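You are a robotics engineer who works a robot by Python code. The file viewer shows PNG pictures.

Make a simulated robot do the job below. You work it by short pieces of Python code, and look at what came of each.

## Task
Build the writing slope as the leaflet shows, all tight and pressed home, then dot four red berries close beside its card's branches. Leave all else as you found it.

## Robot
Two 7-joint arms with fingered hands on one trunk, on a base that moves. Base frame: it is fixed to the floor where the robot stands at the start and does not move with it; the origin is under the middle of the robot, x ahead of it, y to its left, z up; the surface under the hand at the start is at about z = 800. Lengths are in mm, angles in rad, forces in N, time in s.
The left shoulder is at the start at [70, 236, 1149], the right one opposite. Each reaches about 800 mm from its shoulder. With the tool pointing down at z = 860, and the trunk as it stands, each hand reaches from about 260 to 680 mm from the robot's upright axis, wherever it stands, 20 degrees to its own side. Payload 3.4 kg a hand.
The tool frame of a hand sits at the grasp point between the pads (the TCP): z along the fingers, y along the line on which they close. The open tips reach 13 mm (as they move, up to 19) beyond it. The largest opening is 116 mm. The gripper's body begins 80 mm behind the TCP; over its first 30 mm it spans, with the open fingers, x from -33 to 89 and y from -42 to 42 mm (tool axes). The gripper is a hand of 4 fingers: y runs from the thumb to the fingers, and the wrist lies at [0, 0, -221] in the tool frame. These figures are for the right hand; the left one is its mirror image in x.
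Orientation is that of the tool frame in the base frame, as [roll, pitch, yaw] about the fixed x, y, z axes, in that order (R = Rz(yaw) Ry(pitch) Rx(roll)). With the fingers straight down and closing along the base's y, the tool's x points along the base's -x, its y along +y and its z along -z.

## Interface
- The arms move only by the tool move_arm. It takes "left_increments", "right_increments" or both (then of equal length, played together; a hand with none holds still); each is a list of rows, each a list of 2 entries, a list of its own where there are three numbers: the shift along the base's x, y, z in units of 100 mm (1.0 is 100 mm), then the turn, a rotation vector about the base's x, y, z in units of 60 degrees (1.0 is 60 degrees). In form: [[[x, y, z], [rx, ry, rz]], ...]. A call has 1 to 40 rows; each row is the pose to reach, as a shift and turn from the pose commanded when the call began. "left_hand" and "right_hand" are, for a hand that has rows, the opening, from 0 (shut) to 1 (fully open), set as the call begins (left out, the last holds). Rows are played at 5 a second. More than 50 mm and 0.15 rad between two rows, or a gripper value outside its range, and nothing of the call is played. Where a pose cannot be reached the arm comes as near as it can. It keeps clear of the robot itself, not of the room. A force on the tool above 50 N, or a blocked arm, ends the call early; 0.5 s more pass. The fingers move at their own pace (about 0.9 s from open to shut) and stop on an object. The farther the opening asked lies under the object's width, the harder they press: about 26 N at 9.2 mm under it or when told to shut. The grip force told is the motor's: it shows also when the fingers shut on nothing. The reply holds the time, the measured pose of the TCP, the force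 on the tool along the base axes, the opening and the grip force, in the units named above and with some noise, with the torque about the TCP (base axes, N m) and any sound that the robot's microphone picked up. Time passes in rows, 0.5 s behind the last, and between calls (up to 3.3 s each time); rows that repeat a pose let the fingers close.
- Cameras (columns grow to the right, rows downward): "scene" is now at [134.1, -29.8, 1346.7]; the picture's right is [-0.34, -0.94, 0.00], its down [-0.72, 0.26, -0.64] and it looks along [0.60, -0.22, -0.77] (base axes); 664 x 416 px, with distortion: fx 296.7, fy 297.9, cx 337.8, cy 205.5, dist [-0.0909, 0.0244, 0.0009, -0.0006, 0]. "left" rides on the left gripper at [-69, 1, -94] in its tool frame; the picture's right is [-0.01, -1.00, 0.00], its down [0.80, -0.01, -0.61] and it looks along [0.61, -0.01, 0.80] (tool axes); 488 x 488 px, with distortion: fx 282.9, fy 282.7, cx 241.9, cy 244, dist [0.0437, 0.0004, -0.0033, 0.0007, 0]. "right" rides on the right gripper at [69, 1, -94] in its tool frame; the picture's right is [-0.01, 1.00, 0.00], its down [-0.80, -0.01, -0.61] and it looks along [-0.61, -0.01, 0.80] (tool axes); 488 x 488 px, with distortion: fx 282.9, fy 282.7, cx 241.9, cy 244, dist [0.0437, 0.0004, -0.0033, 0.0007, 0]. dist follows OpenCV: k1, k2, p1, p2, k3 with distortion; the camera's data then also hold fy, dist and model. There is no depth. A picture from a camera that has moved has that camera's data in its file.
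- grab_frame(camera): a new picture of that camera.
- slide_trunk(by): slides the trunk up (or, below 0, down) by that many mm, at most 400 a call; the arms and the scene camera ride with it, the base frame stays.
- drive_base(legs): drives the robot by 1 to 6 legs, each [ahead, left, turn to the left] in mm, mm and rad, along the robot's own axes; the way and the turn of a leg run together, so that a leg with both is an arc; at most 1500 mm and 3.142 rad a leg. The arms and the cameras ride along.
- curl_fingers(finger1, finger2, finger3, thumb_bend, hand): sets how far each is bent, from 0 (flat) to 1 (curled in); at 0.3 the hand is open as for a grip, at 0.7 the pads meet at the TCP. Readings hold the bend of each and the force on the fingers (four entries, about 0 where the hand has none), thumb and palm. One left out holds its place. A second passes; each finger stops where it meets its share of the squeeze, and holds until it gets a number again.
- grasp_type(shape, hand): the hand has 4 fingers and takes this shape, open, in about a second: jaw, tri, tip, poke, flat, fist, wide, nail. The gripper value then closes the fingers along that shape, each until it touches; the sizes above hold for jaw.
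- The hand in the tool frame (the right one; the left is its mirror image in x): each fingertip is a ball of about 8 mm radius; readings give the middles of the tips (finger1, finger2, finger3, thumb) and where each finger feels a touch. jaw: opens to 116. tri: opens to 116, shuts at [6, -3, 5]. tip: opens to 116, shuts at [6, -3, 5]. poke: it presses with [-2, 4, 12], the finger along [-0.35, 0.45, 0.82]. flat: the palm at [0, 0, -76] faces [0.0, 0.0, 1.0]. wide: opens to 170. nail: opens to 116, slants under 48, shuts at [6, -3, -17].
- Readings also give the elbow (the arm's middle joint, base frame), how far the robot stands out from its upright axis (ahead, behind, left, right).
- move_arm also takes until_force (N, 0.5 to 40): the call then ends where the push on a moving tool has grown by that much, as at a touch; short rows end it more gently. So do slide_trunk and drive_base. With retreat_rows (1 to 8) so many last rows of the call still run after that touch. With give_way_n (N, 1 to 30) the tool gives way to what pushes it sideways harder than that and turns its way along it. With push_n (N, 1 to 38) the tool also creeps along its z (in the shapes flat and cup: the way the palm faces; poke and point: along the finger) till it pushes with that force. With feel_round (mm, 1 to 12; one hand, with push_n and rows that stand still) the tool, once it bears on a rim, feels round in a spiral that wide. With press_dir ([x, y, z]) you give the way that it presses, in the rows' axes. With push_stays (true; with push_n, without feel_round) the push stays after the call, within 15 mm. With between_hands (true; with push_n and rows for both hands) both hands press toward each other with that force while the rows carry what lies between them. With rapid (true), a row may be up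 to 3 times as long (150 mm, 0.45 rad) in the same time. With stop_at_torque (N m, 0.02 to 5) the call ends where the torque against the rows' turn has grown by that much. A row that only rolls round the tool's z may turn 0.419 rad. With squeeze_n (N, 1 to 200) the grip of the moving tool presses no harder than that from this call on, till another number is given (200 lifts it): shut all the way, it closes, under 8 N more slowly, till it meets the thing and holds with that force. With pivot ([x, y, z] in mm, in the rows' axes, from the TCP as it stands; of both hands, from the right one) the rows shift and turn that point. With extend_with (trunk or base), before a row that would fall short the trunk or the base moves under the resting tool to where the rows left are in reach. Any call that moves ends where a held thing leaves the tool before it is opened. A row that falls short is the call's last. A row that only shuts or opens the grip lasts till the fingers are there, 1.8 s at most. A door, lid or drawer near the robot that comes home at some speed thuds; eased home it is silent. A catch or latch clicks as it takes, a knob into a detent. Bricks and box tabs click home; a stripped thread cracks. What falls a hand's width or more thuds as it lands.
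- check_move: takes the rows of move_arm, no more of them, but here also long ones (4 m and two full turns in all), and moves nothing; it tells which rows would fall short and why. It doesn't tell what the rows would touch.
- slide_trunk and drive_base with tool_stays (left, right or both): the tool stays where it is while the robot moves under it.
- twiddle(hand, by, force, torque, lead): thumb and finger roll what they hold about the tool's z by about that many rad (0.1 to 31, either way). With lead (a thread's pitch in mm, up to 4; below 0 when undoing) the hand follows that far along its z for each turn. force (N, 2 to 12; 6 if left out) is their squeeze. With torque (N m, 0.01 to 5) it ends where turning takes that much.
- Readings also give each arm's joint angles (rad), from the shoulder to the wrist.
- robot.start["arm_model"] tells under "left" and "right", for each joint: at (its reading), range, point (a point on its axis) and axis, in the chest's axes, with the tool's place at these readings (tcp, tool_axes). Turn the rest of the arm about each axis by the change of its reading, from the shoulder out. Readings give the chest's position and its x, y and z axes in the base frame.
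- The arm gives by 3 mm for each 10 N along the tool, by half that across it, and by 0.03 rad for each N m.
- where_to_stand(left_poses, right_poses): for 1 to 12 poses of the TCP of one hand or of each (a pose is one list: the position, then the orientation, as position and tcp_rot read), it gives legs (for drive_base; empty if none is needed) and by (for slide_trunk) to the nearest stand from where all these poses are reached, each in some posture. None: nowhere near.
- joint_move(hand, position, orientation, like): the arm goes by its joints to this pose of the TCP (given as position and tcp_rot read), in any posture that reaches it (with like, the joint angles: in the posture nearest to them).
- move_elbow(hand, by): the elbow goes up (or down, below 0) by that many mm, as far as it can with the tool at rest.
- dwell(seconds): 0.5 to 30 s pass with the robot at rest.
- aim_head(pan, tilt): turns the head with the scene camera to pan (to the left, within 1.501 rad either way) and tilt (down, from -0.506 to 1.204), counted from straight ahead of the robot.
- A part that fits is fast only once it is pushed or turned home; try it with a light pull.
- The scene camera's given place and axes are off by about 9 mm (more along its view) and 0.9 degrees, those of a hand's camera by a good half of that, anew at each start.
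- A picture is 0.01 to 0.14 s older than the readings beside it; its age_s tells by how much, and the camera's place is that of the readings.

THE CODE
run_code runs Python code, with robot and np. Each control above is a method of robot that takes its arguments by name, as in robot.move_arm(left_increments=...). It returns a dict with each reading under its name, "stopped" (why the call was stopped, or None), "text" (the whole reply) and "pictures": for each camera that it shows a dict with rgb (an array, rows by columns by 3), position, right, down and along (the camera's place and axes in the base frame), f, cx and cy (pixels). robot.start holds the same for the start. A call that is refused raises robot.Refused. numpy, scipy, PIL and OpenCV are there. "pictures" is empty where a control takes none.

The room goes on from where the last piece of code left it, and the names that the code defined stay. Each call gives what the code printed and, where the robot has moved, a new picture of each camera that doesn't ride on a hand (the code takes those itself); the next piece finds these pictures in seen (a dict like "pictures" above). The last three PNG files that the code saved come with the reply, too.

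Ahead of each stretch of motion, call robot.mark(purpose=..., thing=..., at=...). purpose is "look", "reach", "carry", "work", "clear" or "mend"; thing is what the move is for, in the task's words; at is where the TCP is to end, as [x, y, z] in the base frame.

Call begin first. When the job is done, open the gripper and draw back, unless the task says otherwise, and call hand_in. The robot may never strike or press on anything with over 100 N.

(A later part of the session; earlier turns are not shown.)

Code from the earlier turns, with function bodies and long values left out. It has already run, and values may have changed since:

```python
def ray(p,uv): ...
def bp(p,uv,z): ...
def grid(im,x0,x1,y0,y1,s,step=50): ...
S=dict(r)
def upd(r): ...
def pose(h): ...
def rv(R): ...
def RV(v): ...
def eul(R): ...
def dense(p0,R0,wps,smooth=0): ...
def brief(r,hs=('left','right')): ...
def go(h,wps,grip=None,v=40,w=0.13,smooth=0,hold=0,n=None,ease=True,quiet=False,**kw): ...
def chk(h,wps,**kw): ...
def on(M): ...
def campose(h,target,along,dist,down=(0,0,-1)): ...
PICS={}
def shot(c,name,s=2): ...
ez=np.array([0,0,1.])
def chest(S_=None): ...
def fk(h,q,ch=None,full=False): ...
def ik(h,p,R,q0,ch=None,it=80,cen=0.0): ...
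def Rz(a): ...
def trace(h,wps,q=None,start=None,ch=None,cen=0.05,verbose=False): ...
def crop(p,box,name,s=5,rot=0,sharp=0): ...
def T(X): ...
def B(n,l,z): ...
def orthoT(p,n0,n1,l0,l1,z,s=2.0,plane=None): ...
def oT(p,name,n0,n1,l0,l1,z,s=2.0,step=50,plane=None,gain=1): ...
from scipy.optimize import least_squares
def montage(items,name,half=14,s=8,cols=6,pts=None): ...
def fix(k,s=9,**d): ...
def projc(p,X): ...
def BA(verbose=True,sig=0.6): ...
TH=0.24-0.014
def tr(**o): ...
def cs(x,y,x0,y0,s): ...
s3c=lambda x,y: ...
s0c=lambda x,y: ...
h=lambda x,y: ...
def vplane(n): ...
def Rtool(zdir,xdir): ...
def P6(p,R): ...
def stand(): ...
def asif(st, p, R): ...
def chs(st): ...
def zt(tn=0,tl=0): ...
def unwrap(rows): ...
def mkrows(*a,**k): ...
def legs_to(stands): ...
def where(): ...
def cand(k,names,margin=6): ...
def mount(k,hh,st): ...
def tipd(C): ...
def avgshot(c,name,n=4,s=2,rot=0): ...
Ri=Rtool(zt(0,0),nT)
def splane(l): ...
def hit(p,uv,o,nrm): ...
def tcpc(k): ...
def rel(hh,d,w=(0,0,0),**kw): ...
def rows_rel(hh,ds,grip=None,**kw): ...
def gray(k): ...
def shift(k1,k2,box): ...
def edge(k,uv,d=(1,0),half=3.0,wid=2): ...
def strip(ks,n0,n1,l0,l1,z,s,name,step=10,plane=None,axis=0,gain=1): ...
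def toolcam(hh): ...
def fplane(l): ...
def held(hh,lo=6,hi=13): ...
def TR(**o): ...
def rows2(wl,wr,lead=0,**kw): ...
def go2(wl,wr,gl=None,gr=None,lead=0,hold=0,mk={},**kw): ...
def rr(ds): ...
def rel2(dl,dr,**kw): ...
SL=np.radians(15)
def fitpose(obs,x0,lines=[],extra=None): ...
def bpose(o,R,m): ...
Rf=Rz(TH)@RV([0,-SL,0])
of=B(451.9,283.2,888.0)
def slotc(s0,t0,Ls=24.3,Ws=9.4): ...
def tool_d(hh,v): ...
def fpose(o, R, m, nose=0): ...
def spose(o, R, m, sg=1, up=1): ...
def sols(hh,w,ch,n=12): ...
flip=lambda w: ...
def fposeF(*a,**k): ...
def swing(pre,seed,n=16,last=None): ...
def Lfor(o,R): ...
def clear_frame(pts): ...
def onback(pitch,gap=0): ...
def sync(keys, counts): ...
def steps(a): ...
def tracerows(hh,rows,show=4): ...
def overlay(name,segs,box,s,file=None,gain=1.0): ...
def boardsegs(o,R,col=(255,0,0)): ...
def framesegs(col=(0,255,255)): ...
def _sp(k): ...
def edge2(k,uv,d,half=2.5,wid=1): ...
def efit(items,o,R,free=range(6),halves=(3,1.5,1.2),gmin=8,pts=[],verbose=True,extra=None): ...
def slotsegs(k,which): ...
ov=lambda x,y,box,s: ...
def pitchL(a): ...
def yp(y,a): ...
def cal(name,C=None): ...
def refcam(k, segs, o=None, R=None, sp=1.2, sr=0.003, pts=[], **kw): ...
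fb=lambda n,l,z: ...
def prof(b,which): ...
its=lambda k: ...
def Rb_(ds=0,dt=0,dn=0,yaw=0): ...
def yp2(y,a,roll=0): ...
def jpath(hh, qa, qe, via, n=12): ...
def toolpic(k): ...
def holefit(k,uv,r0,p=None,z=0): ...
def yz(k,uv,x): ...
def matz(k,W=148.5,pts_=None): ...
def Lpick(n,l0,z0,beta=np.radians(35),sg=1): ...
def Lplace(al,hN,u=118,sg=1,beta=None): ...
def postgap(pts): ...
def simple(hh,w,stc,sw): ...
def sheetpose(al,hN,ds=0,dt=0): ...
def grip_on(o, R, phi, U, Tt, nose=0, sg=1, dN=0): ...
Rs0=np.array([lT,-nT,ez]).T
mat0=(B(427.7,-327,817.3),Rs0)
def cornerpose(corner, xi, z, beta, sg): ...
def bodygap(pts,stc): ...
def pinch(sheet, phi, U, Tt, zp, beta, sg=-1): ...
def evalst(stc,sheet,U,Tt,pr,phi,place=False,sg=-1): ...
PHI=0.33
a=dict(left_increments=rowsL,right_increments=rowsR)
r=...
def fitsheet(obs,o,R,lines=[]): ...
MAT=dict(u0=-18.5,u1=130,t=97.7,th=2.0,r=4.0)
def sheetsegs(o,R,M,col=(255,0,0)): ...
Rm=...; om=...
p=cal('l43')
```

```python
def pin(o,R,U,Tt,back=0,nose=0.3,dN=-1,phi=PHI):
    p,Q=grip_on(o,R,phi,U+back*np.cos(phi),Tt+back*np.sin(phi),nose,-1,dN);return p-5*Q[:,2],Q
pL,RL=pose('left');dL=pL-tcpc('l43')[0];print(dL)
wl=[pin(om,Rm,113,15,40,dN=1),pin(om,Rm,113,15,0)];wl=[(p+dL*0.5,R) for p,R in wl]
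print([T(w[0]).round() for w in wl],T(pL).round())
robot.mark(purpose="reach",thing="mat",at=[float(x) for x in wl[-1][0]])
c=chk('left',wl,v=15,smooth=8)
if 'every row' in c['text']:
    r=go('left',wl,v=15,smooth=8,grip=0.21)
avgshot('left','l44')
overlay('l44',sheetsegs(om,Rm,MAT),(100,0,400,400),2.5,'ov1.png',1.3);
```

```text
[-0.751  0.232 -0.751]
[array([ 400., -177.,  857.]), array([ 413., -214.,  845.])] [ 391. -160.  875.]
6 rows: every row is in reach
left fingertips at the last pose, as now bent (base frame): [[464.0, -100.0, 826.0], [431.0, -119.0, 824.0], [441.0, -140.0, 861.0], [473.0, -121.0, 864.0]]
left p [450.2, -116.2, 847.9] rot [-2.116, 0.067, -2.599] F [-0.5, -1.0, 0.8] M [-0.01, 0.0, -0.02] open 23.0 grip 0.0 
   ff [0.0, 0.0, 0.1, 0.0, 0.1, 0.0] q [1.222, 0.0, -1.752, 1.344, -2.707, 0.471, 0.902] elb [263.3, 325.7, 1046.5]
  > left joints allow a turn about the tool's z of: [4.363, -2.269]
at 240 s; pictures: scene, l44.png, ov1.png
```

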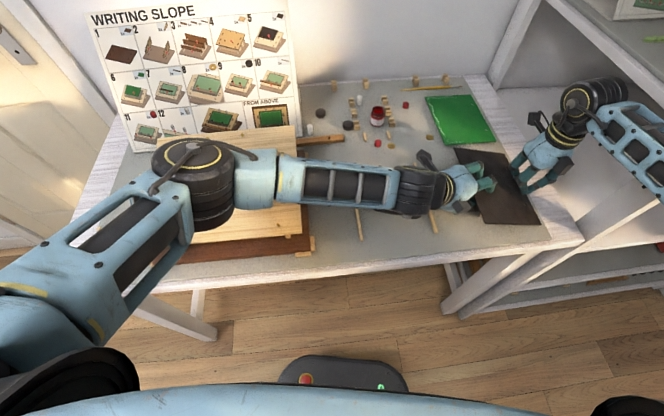

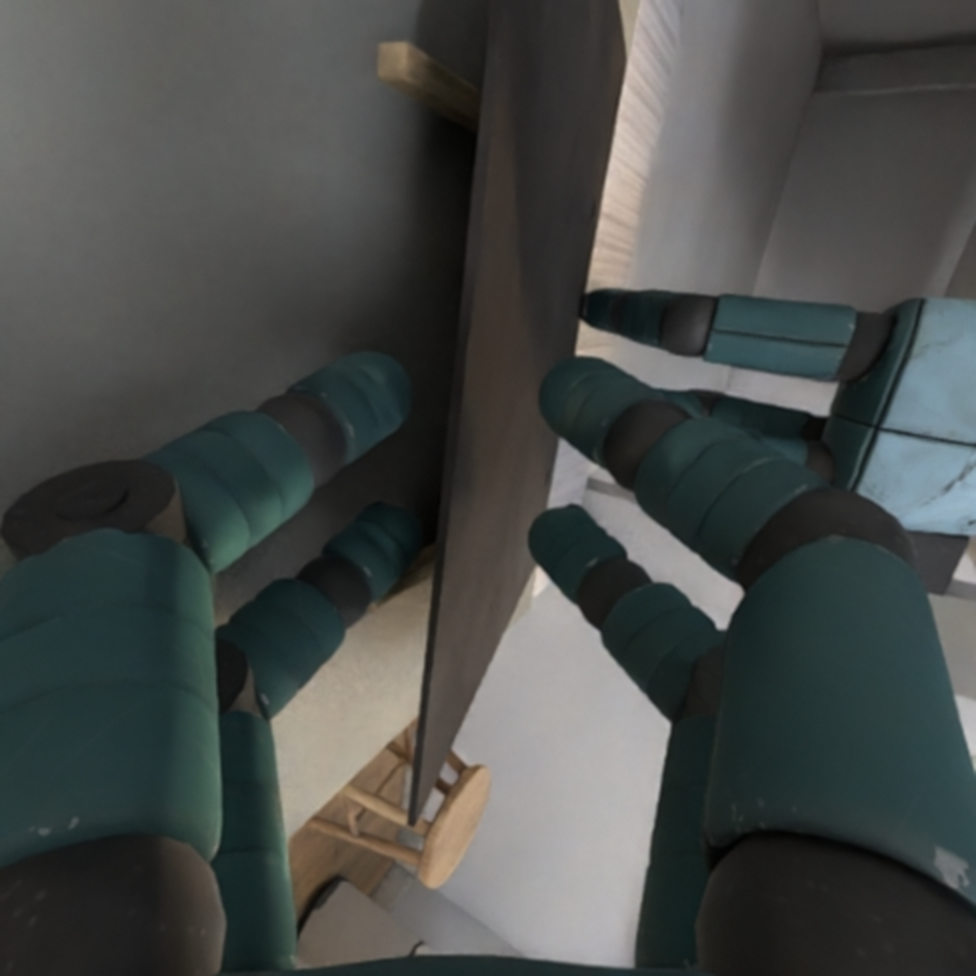

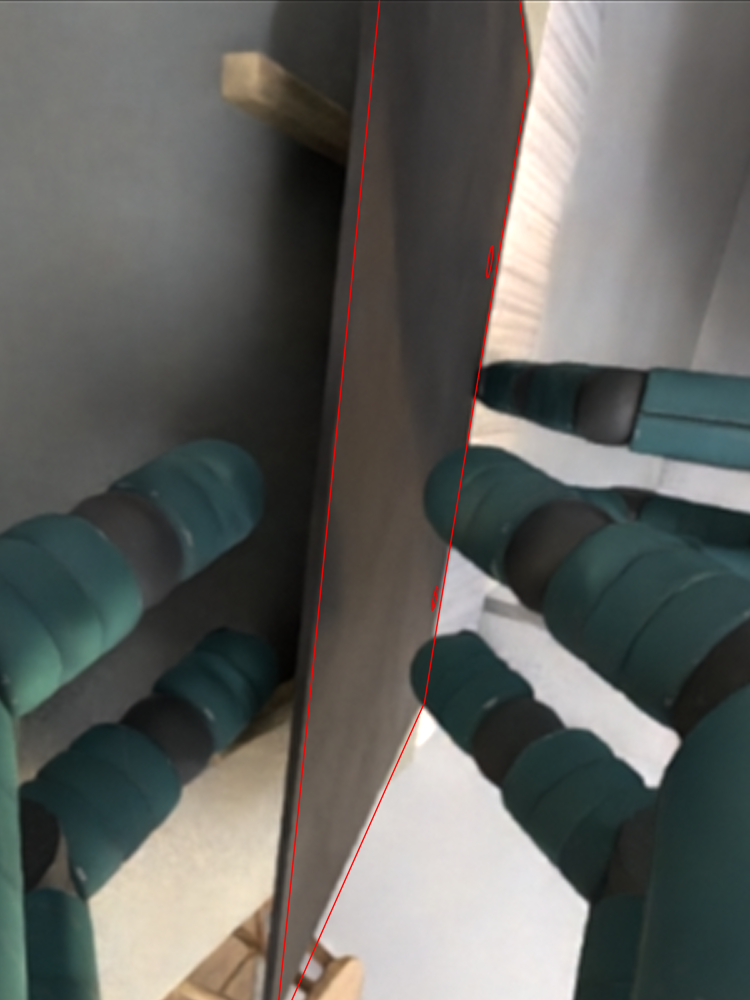

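```python
r=rows_rel('left',[(0,0,-1)]*2,grip=0,squeeze_n=200);print(S['left_fingertips'])
if held('left'):
    robot.mark(purpose="carry",thing="mat",at=[float(x) for x in pin(*sheetpose(0.36,12),113,15,nose=0)[0]])
    r=rel2([(0,0,0),(0,0,3),(0,1,10),(0,2,22),(0,3,36),(0,4,50),(0,5,62),(0,5,70),(0,5,70),(0,5,70)],[(0,-1,8),(0,-2,25),(0,-2,45),(0,0,62),(0,2,74),(0,4,82),(0,5,86),(0,5,88),(0,5,88),(0,5,88)],right_hand=0.7)
    print(S['left_fingertips'])
avgshot('scene','s55');avgshot('left','l45');avgshot('right','r48')
```

```text
left p [450.5, -116.0, 845.3] rot [-2.116, 0.067, -2.599] F [-0.8, 0.6, -0.1] M [-0.02, 0.01, 0.01] open 0.2 grip 4.4 
   ff [1.1, 1.3, 1.3, 0.0, 1.1, 0.1] q [1.216, -0.002, -1.752, 1.339, -2.712, 0.471, 0.904] elb [262.4, 326.1, 1044.1]
  > left_touch: [[-18.8, 0.8, 2.5], [19.3, 2.1, 3.5], [18.0, -1.8, 7.7], [-19.2, -2.1, 6.4]]
  > left joints allow a turn about the tool's z of: [4.363, -2.269]
   T [ 413.1 -214.   845.3] F(T) [-0.6  0.8 -0.1] M(T) [-0.02  0.01  0.01]
[[-19.2, 8.1, 5.4], [19.4, 7.9, 4.8], [19.4, -7.4, 5.0], [-19.4, -8.8, 5.1]]
at 241 s; pictures: scene, s55.png, l45.png, r48.png
```

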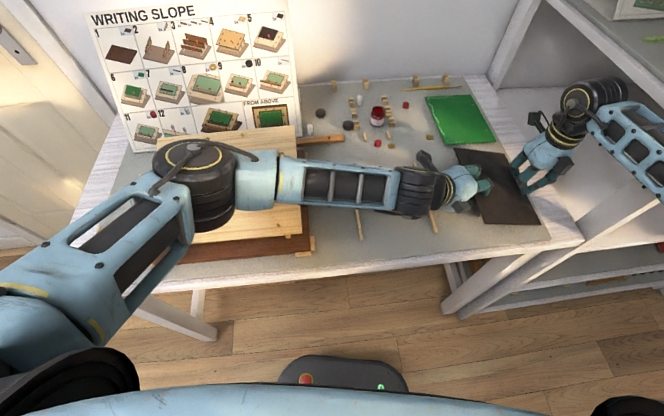

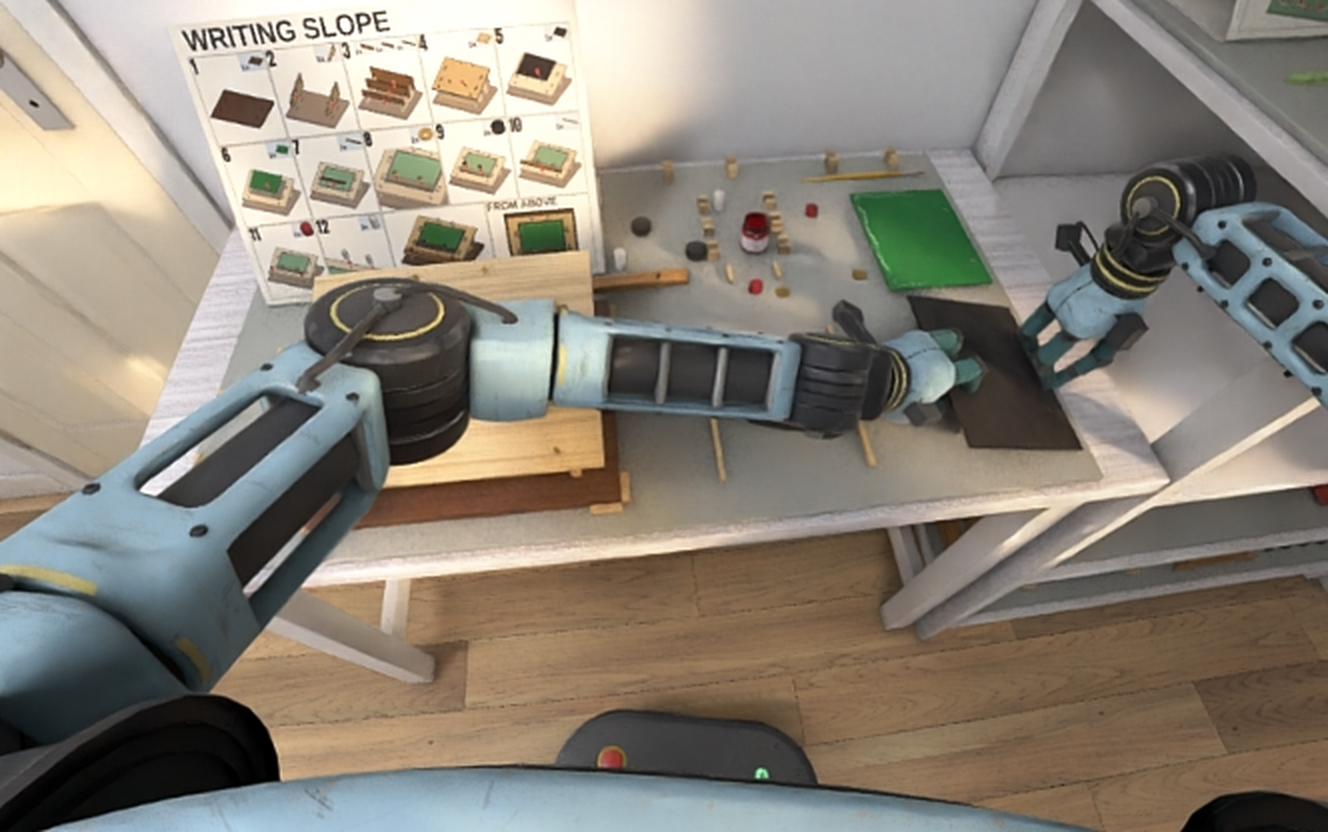

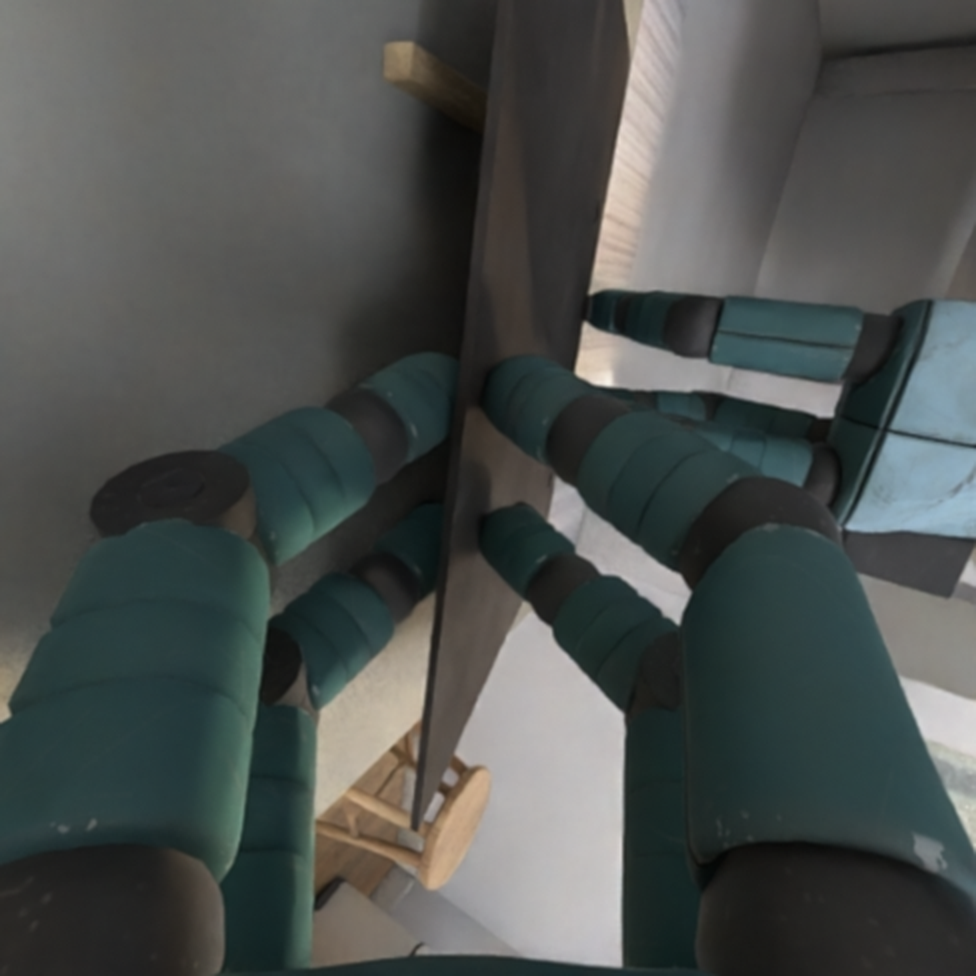

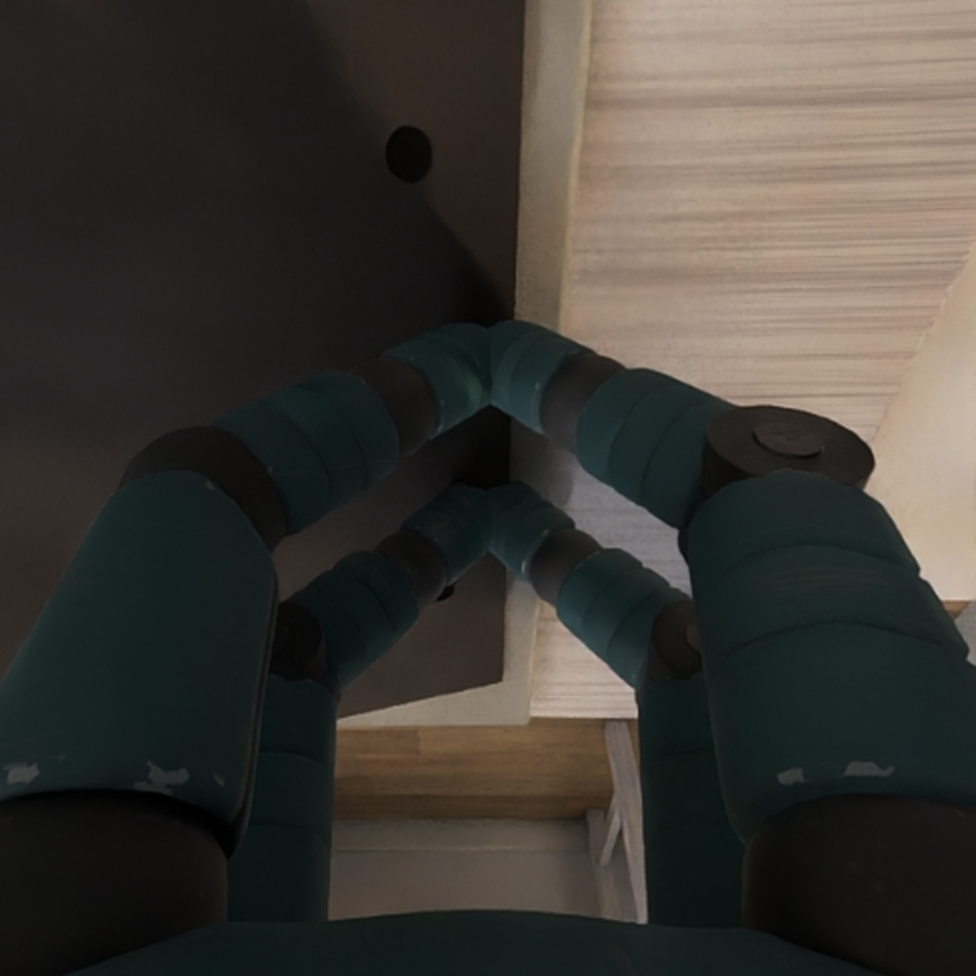

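```python
r=rows_rel('left',[(0,0,0)]*3,grip=0);print(S['left_fingertips'])
if held('left'):
    robot.mark(purpose="carry",thing="mat",at=[float(x) for x in pin(*sheetpose(0.36,12),113,15,nose=0)[0]])
    r=rel2([(0,0,0),(0,0,3),(0,1,10),(0,2,22),(0,3,36),(0,4,50),(0,5,62),(0,5,70),(0,5,70),(0,5,70)],[(0,-1,8),(0,-2,25),(0,-2,45),(0,0,62),(0,2,74),(0,4,82),(0,5,86),(0,5,88),(0,5,88),(0,5,88)],right_hand=0.7)
    print(S['left_fingertips'])
    avgshot('scene','s55');avgshot('left','l45');avgshot('right','r48')
```

```text
left p [450.5, -116.5, 845.5] rot [-2.111, 0.067, -2.6] F [-0.7, -1.3, 1.1] M [-0.1, 0.0, -0.01] open 0.2 grip 26.2 
   ff [25.1, 24.1, 26.4, 0.0, 23.8, 0.0] q [1.213, -0.002, -1.751, 1.339, -2.716, 0.468, 0.904] elb [259.8, 323.3, 1040.2]
  > left_mean force: [0.0, -0.74, 0.29]
  > left_touch: [[-19.2, 0.7, 2.7], [19.5, 1.7, 3.3], [17.8, -0.8, 5.1], [-18.4, -0.8, 3.5]]
  > right_mean force: [0.27, -0.58, 1.47]
  > left joints allow a turn about the tool's z of: [4.363, -2.269]
   T [ 412.9 -214.5  845.5] F(T) [-1.  -1.1  1.1] M(T) [-0.1   0.02 -0.01]
[[-19.8, 5.3, 4.6], [18.8, 6.4, 4.9], [18.9, -4.8, 3.4], [-19.5, -6.1, 2.7]]
left p [450.2, -111.3, 914.7] rot [-2.117, 0.069, -2.599] F [0.4, -0.9, -1.4] M [0.02, 0.02, 0.02] open 0.2 grip 26.1 
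   ff [24.8, 25.4, 25.5, 0.0, 24.1, 0.0] q [1.408, 0.045, -1.745, 1.494, -2.539, 0.555, 0.908] elb [281.2, 338.1, 1092.8]
right p [493.0, -232.7, 914.8] rot [-3.14, -0.003, 0.231] F [0.8, -0.8, -0.6] M [0.02, 0.05, 0.01] open 118.8 grip 0.1 
   ff [0.0, 0.1, 0.0, 0.1, 0.1, 0.0] q [1.244, 0.939, -1.1, 1.384, -1.799, 1.728, -1.393] elb [202.6, -324.5, 1097.2]
  > left_mean force: [-0.16, 0.05, -0.4]
  > left_touch: [[-18.2, 1.4, 4.2], [19.2, 0.9, 4.0], [17.4, -1.3, 4.7], [-19.6, -1.0, 4.2]]
  > right_mean force: [0.07, -0.15, -0.23]
  > left joints allow a turn about the tool's z of: [4.887, -2.793]
  > right joints allow a turn about the tool's z of: [4.538, -1.571]
left T [ 413.8 -209.4  914.7] F(T) [ 0.2 -1.  -1.4] M(T) [0.02 0.02 0.02]
right T [ 428.3 -337.3  914.8] F(T) [ 0.6 -1.  -0.6] M(T) [0.03 0.04 0.01]
[[-19.7, 4.5, 3.9], [19.8, 5.4, 3.7], [18.9, -4.8, 3.4], [-18.2, -5.6, 3.1]]
at 245 s; pictures: scene, s55.png, l45.png, r48.png
```

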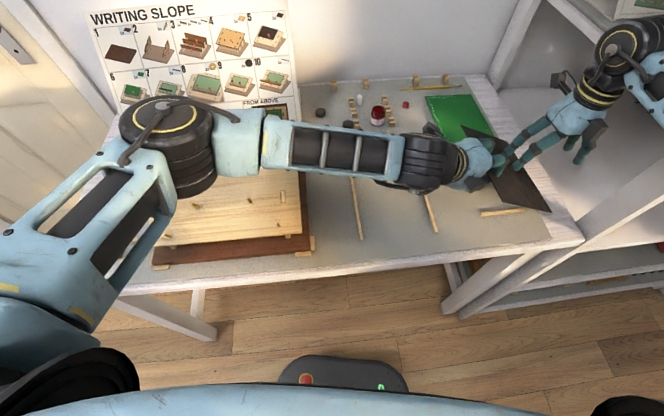

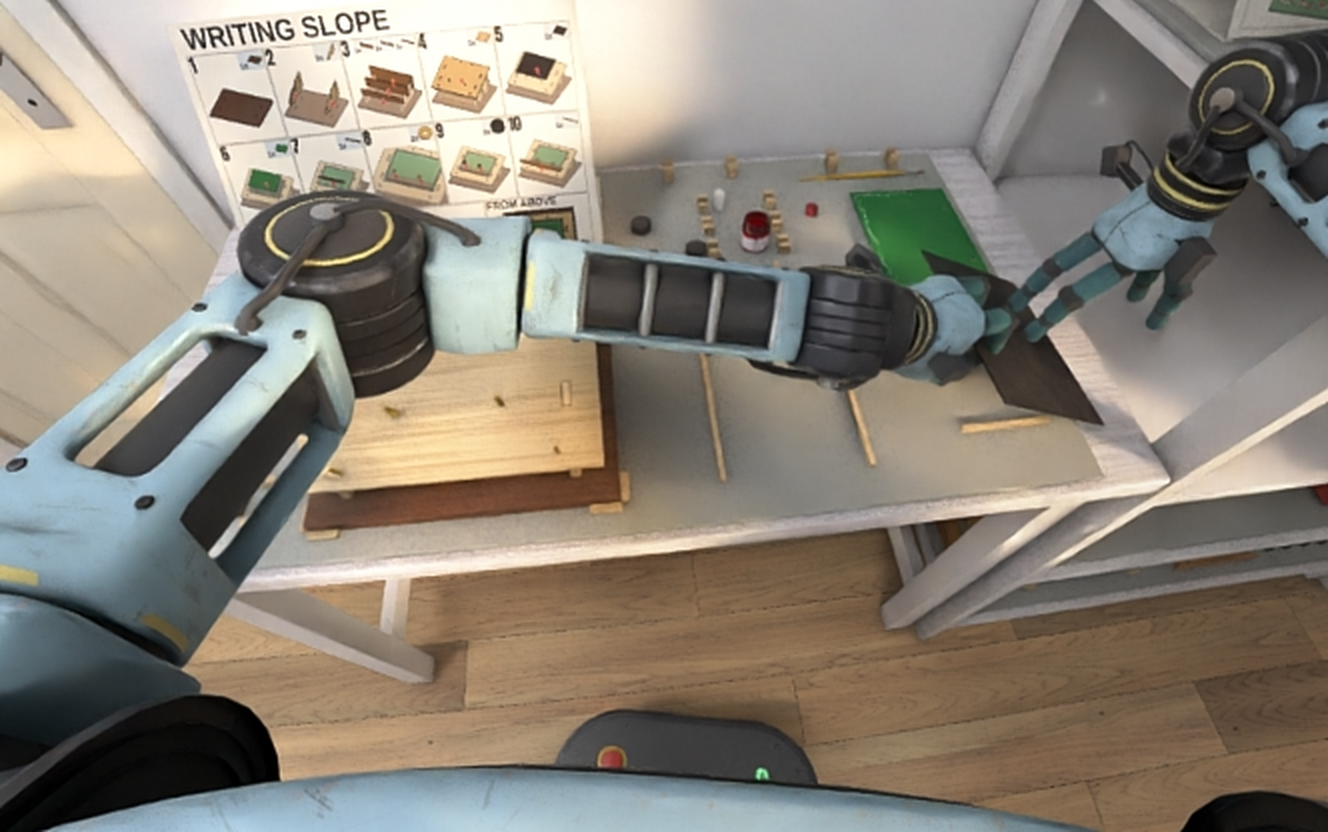

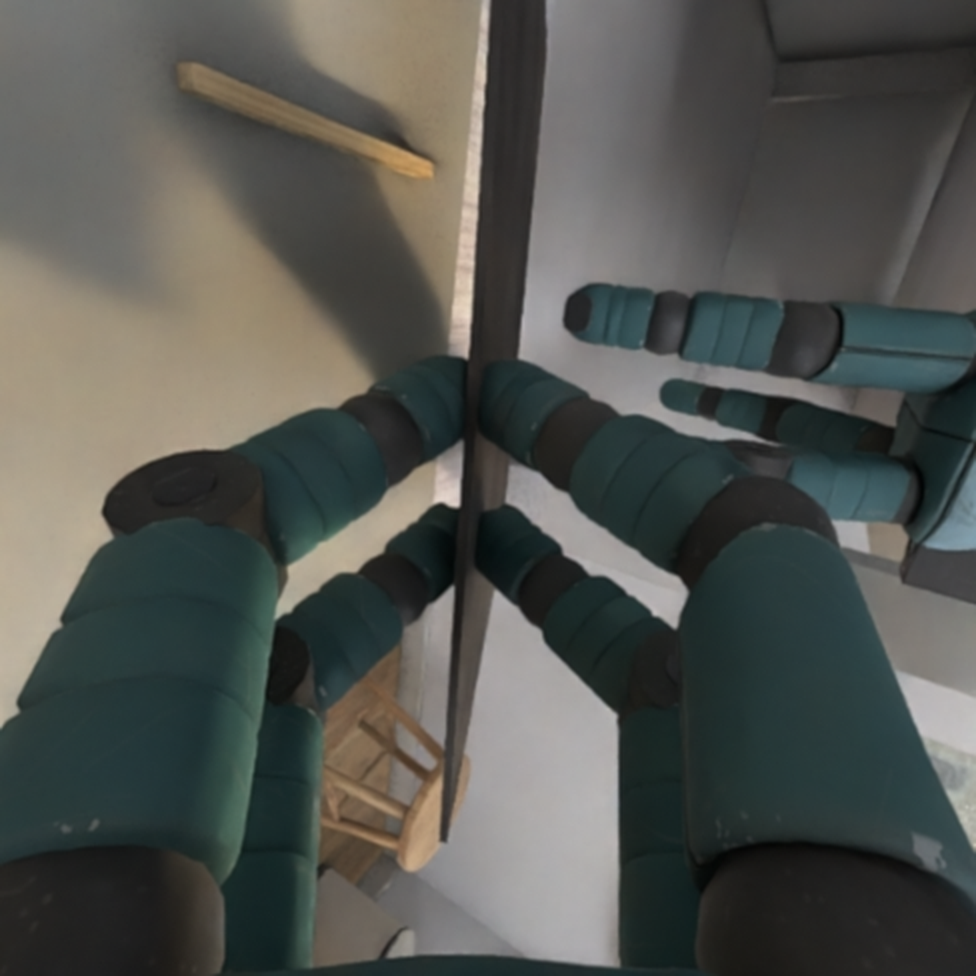

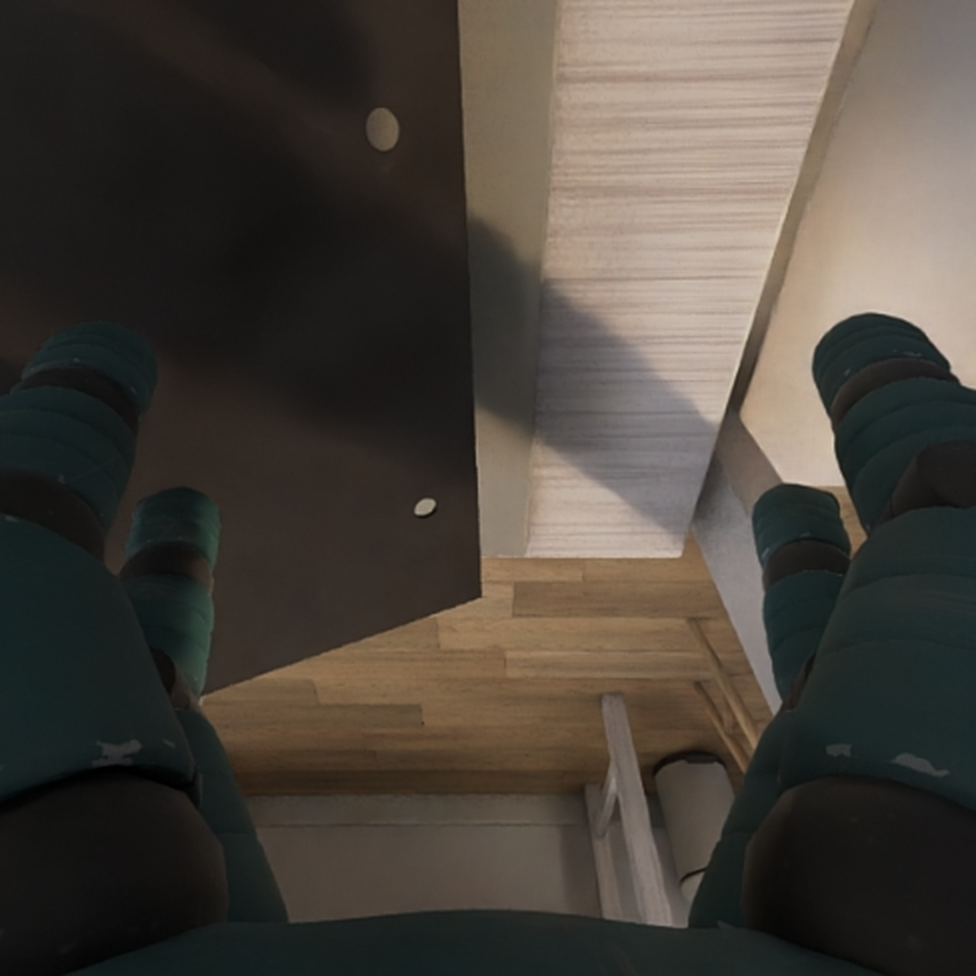

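```python
pL,RL=pose('left')
om,Rm=fitsheet([('s55',h(920,251),(130,-97.7,0)),('s55',h(1006,403),(130,97.7,0)),('s55',h(1103,424),(-18.5,97.7,0)),('l45',h(446,842),(130,97.7,0)),('r48',h(382,129),(0,-50,-0.5)),('r48',h(425,507),(0,50,-0.5)),('r48',h(482,596),(-18.5,97.7,0))],om+ez*35,Rm@RV([0,-0.2,0]),
  [('l45',h(487,5),(130,97,-2),(130,-97,-2)),('l45',h(547,5),(-18.5,97,0),(-18.5,-97,0)),('l45',h(523,300),(-18.5,97,0),(-18.5,-97,0)),('r48',h(458,5),(-18.5,97,0),(-18.5,-97,0)),('r48',h(220,689),(-18.5,97.7,0),(130,97.7,0))])
pc,Rc=tcpc('l45');print((pL-pc).round(1));pm=(pL+pc)/2
oH,RH=RL.T@(om-pm),RL.T@Rm;print(oH.round(1),RH.round(3),'tcp in sheet',(Rm.T@(pm-om)).round(1))
stB=(170,130,-0.3,40)
for al,hN in((0.33,45),(0.33,8)):
    w=Lfor(*sheetpose(al,hN));print(T(w[0]).round(),T(w[1][:,2]).round(2),'wrist',T(w[0]-221*w[1][:,2]).round())
    q,e,el,m=ik('left',*w,[1.1,1.3,-1.4,1.9,-0.8,1.7,-2.2],chs(stB),cen=0.04);print(q.round(2),e,m,T(el).round())
    kn=np.array([[x,y,z] for x in(-30,30) for y,z in((14,4),(48,-38),(44,-85))]);print([(Rf.T@(w[0]+w[1]@k-of)).round().tolist() for k in kn])
print(T(RL[:,1]))
```

```text
res [ 0.1 -0.3 -0.1  0.2  0.6  0.5  0.8  2.3  0.3  0.  -0.1 -0.8  0.3 -0.6  0.5 -0.8  0.  -0.2 -0.9]
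[1.8 0.3 0.7]
[ 22.6 -13.6 114.6] [[-0.311  0.95   0.014]
 [ 0.111  0.051 -0.993]
 [-0.944 -0.307 -0.121]] tcp in sheet [116.8  14.4   0.1]
[495. 298. 985.] [-0.72 -0.31 -0.63] wrist [ 653.  366. 1124.]
[ 1.14  1.49 -1.31  2.05 -0.83  1.72 -2.08] 0.008874835530895872 0.28920867537710304 [ 436.  575. 1168.]
[[78.0, -15.0, 71.0], [128.0, 0.0, 58.0], [167.0, 14.0, 82.0], [60.0, 42.0, 66.0], [110.0, 57.0, 53.0], [149.0, 71.0, 76.0]]
[504. 298. 950.] [-0.72 -0.31 -0.63] wrist [ 662.  366. 1088.]
[ 1.09  1.43 -1.36  1.97 -0.89  1.67 -2.15] 0.00883550409459859 0.3326589649177145 [ 446.  569. 1158.]
[[78.0, -15.0, 34.0], [128.0, 0.0, 21.0], [167.0, 14.0, 45.0], [60.0, 42.0, 29.0], [110.0, 57.0, 16.0], [149.0, 71.0, 39.0]]
[-0.106  0.512 -0.852]
at 245 s; pictures: none, as the robot has not moved
```

```python
stB=(170,140,-0.3,0)
def sheetlow(hh,rows,M):
    p0,R0=pose(hh);out=[]
    for d,w_ in rows:
        Q=RV(np.array(w_)*np.pi/3)@R0;o_=p0+100*np.array(d)+Q@oH;R_=Q@RH
        X=np.array([T(o_+R_@np.array([u,t,-2])) for u in(M['u0'],M['u1']) for t in(-M['t'],0,M['t'])])
        over=X[(X[:,1]>120)&(X[:,1]<445)&(X[:,0]>325)&(X[:,0]<575)]
        out.append((round(X[:,2].min()),round((over[:,2]-(888.6+(over[:,0]-454.2)*np.tan(SL))).min()) if len(over) else None))
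    return out
pL,RL=pose('left');pR,RR_=pose('right')
eL=asif(stB,*Lfor(*sheetpose(0.3,58)));eR=asif(stB,B(652,-335,900),Ri);wv=rv(eL[1]@RL.T);print(T(eL[0]).round(),T(eR[0]).round(),np.linalg.norm(wv))
wl=[(pL+B(0,70,35),RV(0.08*wv)@RL),(B(385,60,1010),RV(0.45*wv)@RL),eL]
rowsL=mkrows(pL,RL,wl,smooth=20,v=30,w=0.09)
rowsR=mkrows(pR,RR_,[(pR+ez*25,RR_)],n=3);rowsR+=[rowsR[-1]]*3;rest=mkrows(pR,RR_,[eR],n=1)[0]
rowsR+=[[list(np.array(rowsR[-1][0])*(1-f)+np.array(rest[0])*f),list(np.array(rest[1])*f)] for f in np.linspace(0,1,len(rowsL)-5)[1:]]
a=dict(left_increments=rowsL,right_increments=rowsR);steps(a);print(robot.check_move(**a)['text'].split('\n')[0]);tracerows('left',rowsL,4);print(sheetlow('left',rowsL,MAT))
q,e,el,m=ik('right',*eR,S['right_joint angles'],None,cen=0.02);s0=np.r_[T(stand()[0])[:2],stand()[1]-TH,0]
print([round(postgap(fk('right',q,chs(s0+(np.array(stB)-s0)*f),True)[2])) for f in np.linspace(0,1,6)],T(el))
```

```text
[272. 310. 995.] [ 493. -304.  900.] 1.5023340019268128
left_increments 20 max step 29.7 0.089
right_increments 20 max step 8.3 0.007
every row is in reach
left 3 [ 410. -114.  957.] elb [ 358.  368. 1145.] [ 1.6  0.4 -1.8  1.8 -2.1  0.4  0.5] 0 0.68
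left 7 [394.  -1. 992.] elb [ 322.  474. 1140.] [ 1.6  0.8 -1.7  2.  -1.1  0.6 -0.8] 0 0.53
left 11 [ 363.  109. 1007.] elb [ 275.  534. 1126.] [ 1.4  1.1 -1.5  2.  -0.8  1.  -1.3] 0 0.51
left 15 [ 314.  217. 1001.] elb [ 231.  568. 1129.] [ 1.4  1.3 -1.4  2.  -0.7  1.5 -1.7] 0 0.49
left 19 [272. 310. 995.] elb [ 192.  588. 1136.] [ 1.4  1.5 -1.4  2.1 -0.7  1.8 -2. ] 0 0.22
[(858, None), (872, None), (885, None), (894, None), (903, None), (911, None), (920, None), (928, None), (936, None), (943, None), (944, None), (941, None), (938, 144), (935, 146), (932, 148), (930, 150), (927, 144), (925, 148), (922, None), (921, None)]
[64, 58, 54, 50, 50, 55] [ 189.104 -316.676 1109.17 ]
at 245 s; pictures: scene
```

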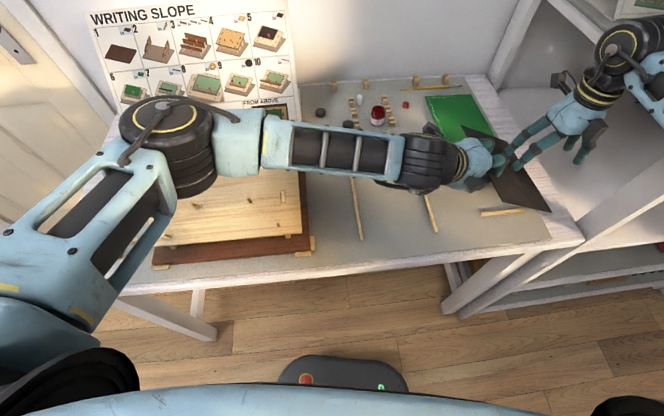

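```python
r=upd(robot.move_arm(**a,right_hand=0));brief(r);where()
if not r['stopped'] and held('left'):
    r=upd(robot.drive_base(legs=legs_to([stB])));print(r['stopped']);brief(r);where()
avgshot('scene','s56');avgshot('left','l46');avgshot('right','r49')
```

```text
left p [196.4, 362.3, 994.3] rot [-2.226, 0.156, 2.175] F [-0.2, 0.4, -0.4] M [0.03, -0.03, 0.02] open 0.2 grip 25.8 
   ff [22.6, 25.7, 25.8, 0.0, 22.1, 0.0] q [0.956, 1.456, -0.976, 2.07, -0.73, 1.806, -1.925] elb [57.4, 615.4, 1125.2]
right p [548.5, -184.4, 899.7] rot [-3.138, 0.006, 0.318] F [-1.2, -0.4, -0.2] M [-0.01, -0.01, -0.02] open 0.1 grip 26.1 
   ff [0.1, 0.0, 0.1, 0.0, 0.0, 0.0] q [1.319, 0.651, -1.159, 1.033, -1.873, 1.688, -1.536] elb [249.3, -263.8, 1097.7]
  > left_touch: [[-18.8, -0.1, 4.3], [19.0, 1.1, 4.1], [17.7, 0.1, 4.3], [-19.1, -1.6, 3.9]]
  > left joints allow a turn about the tool's z of: [1.047, -4.887]
  > right joints allow a turn about the tool's z of: [4.887, -1.396]
stand [-33.7 120.9] -0.2 chest z 1143.6
left T [272.6 309.1 994.3] elbow [ 194.  587. 1125.]
right T [ 493.2 -302.6  899.7] elbow [ 184. -313. 1098.]
None
left p [416.3, 403.3, 994.0] rot [-2.225, 0.157, 2.077] F [-0.5, 0.6, -0.5] M [0.01, -0.02, -0.01] open 0.2 grip 25.9 
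   ff [22.5, 26.7, 26.6, 0.0, 22.1, 0.0] q [0.955, 1.457, -0.974, 2.07, -0.728, 1.806, -1.927] elb [301.1, 669.3, 1125.5]
right p [714.7, -176.4, 900.9] rot [3.141, 0.002, 0.22] F [-0.4, 0.5, -0.1] M [0.0, 0.01, 0.01] open 0.1 grip 26.0 
   ff [0.0, 0.0, 0.0, 0.0, 0.0, 0.0] q [1.319, 0.654, -1.159, 1.042, -1.874, 1.686, -1.532] elb [413.1, -228.0, 1097.9]
  > left_touch: [[-17.8, 0.0, 4.8], [20.1, 1.4, 3.7], [18.8, -1.5, 3.5], [-18.6, -3.1, 4.1]]
stand [179.  139.2] -0.294 chest z 1144.4
left T [496.1 299.8 994. ] elbow [ 443.  585. 1126.]
right T [ 657.  -332.1  900.9] elbow [ 352. -315. 1098.]
at 253 s; pictures: scene, s56.png, l46.png, r49.png
```

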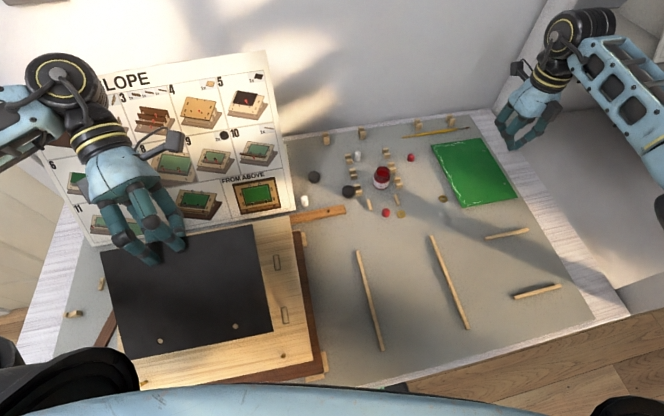

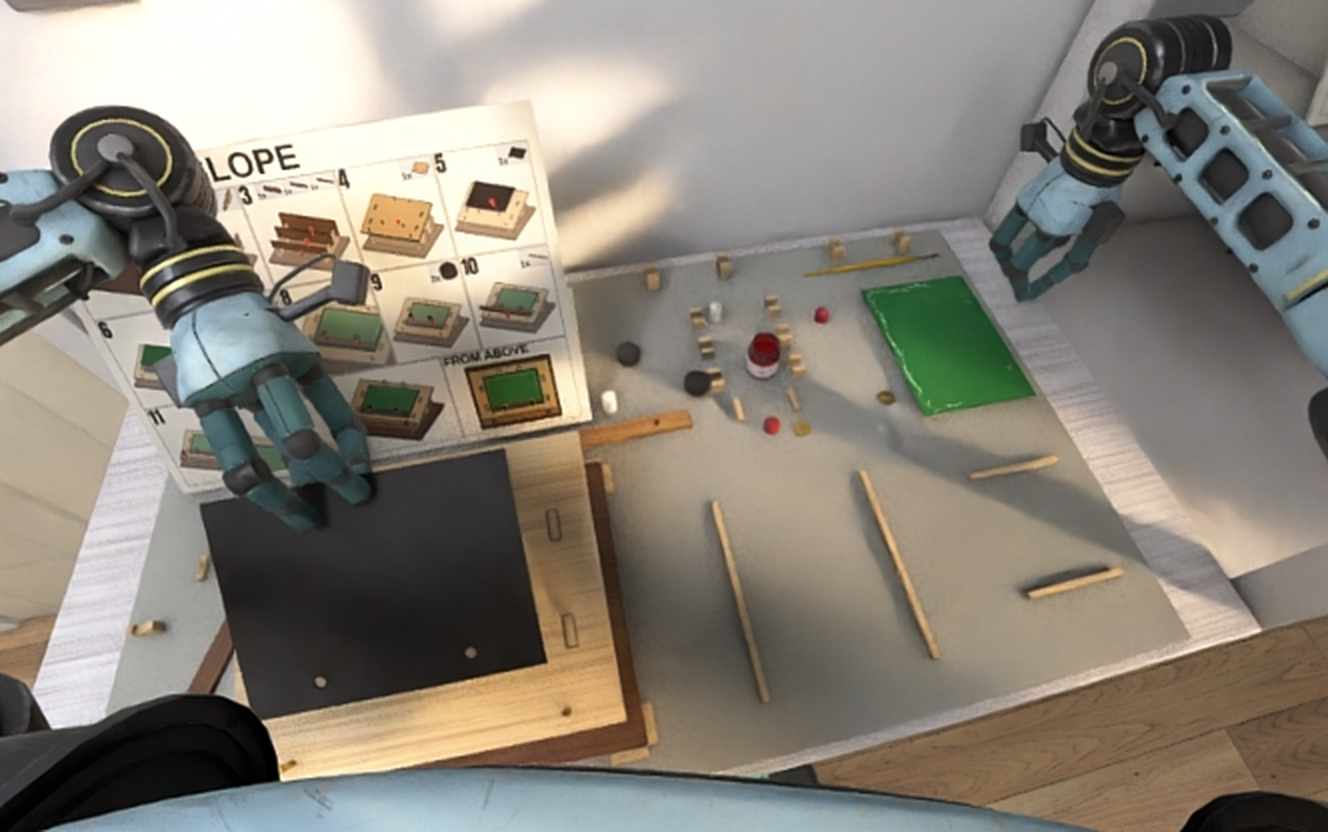

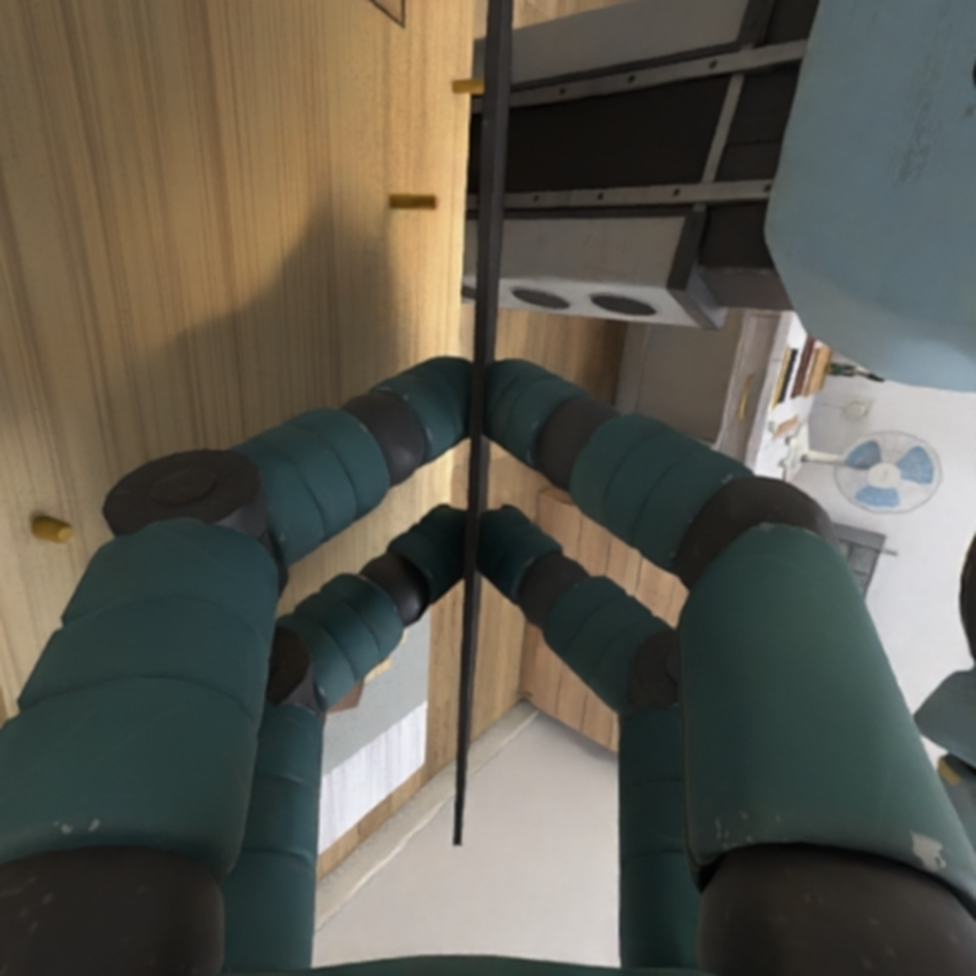

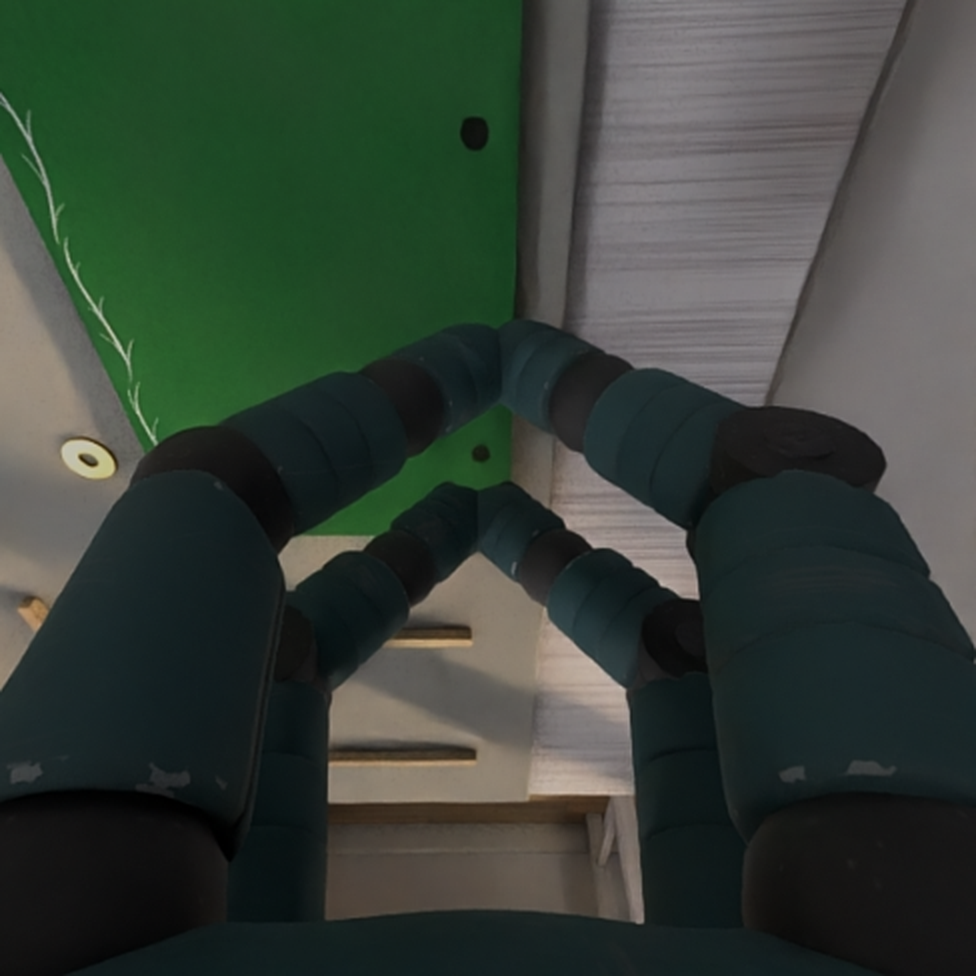

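```python
from scipy import ndimage as ndi
def blob(k,uv,rad=5,sign=1):
    # centre of a small light (sign 1) or dark spot
    a=np.asarray(PICS[k]['rgb'],float).mean(2)*sign;uv=np.array(uv,float)
    for it in range(4):
        yy,xx=np.mgrid[int(uv[1])-rad-2:int(uv[1])+rad+4,int(uv[0])-rad-2:int(uv[0])+rad+4];v=a[yy,xx];d=np.hypot(xx-uv[0],yy-uv[1])
        bg=np.median(v[(d>rad)&(d<rad+2)]);pk=v[d<rad].max();w=np.clip((v-bg)/(pk-bg)-0.25,0,0.5)*(d<=rad);uv=np.array([(w*xx).sum(),(w*yy).sum()])/w.sum()
    return uv
bsegs=[((-105,-140,0),(105,-140,0)),((-110.5,-130,0),(-110.5,60,0)),((112,-135,0),(112,-95,0))]+[(a,b) for _,a,b in slotsegs('',[(40,-110),(-40,-110)])]
refcam('s56',bsegs[:3],pts=[(h(554,525),(40,-110,0)),(h(569.5,631),(-40,-110,0))],halves=(2.5,1.2))
refcam('l46',[((-110.5,-60,0),(-110.5,-5,0))],pts=[(h(436,202),(-44,-50,18)),(h(390,201),(-44,-50,0)),(h(64,532),(98,35,8))],halves=(3,1.5))
pL,RL=pose('left');om,Rm=pL+RL@oH,RL@RH
def sheetitems(k,M,which='f r l b'):
    A=dict(f=[((M['u0'],-M['t']+5,0),(M['u0'],M['t']-25,0))],r=[((M['u0']+5,-M['t'],0),(M['u1']-5,-M['t'],0))],l=[((M['u0']+25,M['t'],0),(M['u1']-5,M['t'],0))],b=[((M['u1'],-M['t']+5,0),(M['u1'],-25,0))])
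    return [(k,a,b) for w in which.split() for a,b in A[w]]
H=[blob('s56',h(470.5,652.5)),blob('s56',h(320.5,682))]
om,Rm=fitsheet([('s56',H[0],(0,-50,-1)),('s56',H[1],(0,50,-1)),('s56',h(547,663),(-18.5,-97.7,0)),('s56',h(504,449),(130,-97.7,0)),('s56',h(201,504),(130,97.7,0)),('l46',h(458,845),(130,97.7,-1))],om,Rm,[('l46',h(487,5),(130,97,-2),(130,-97,-2)),('l46',h(513,5),(-18.5,97,0),(-18.5,-97,0)),('l46',h(496,300),(-18.5,97,0),(-18.5,-97,0))])
def rep(o,R):
    print('holes in board',[(Rf.T@(o+R@np.array([0,b,-1.])-of)).round(1).tolist() for b in(-50,50)],'rot',rv(Rf.T@R).round(3))
rep(om,Rm)
om,Rm=efit(sheetitems('s56',MAT)+[('l46',(130,-35,-2),(130,-15,-2)),('l46',(130,55,-2),(130,90,-2)),('l46',(-18.5,-80,0),(-18.5,-10,0))],om,Rm,pts=[('s56',H[0],(0,-50,-1)),('s56',H[1],(0,50,-1))],halves=(2,1.2));rep(om,Rm)
overlay('s56',sheetsegs(om,Rm,MAT)+boardsegs(of,Rf,(0,255,255)),(90,200,340,400),5,'ov1.png');overlay('l46',sheetsegs(om,Rm,MAT)+boardsegs(of,Rf,(0,255,255)),(0,0,300,300),3.4,'ov2.png');
```

```text
n 29 rms 0.18 per seg [-0.1, -0.0, -0.0]
s56 cam moved [-0.2  0.  -0.2] [-0.001  0.001  0.003]
n 12 rms 0.53 per seg [0.0]
l46 cam moved [-2.   1.7 -0.1] [ 0.002 -0.003  0.007]
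res [ 0.4 -0.2  0.1 -0.1  0.3  0.6  0.2  0.1 -1.  -0.  -0.2  0.1 -0.   0.3 -0.3]
holes in board [[-40.3, -48.8, 46.4], [-40.7, 51.2, 48.8]] rot [ 0.024 -0.377 -0.001]
n 82 rms 0.19 per seg [-0.1, -0.1, 0.0, 0.1, 0.0, -0.0, 0.0]
holes in board [[-40.0, -48.8, 47.2], [-40.3, 51.2, 49.6]] rot [ 0.024 -0.372 -0.002]
at 253 s; pictures: ov1.png, ov2.png
```

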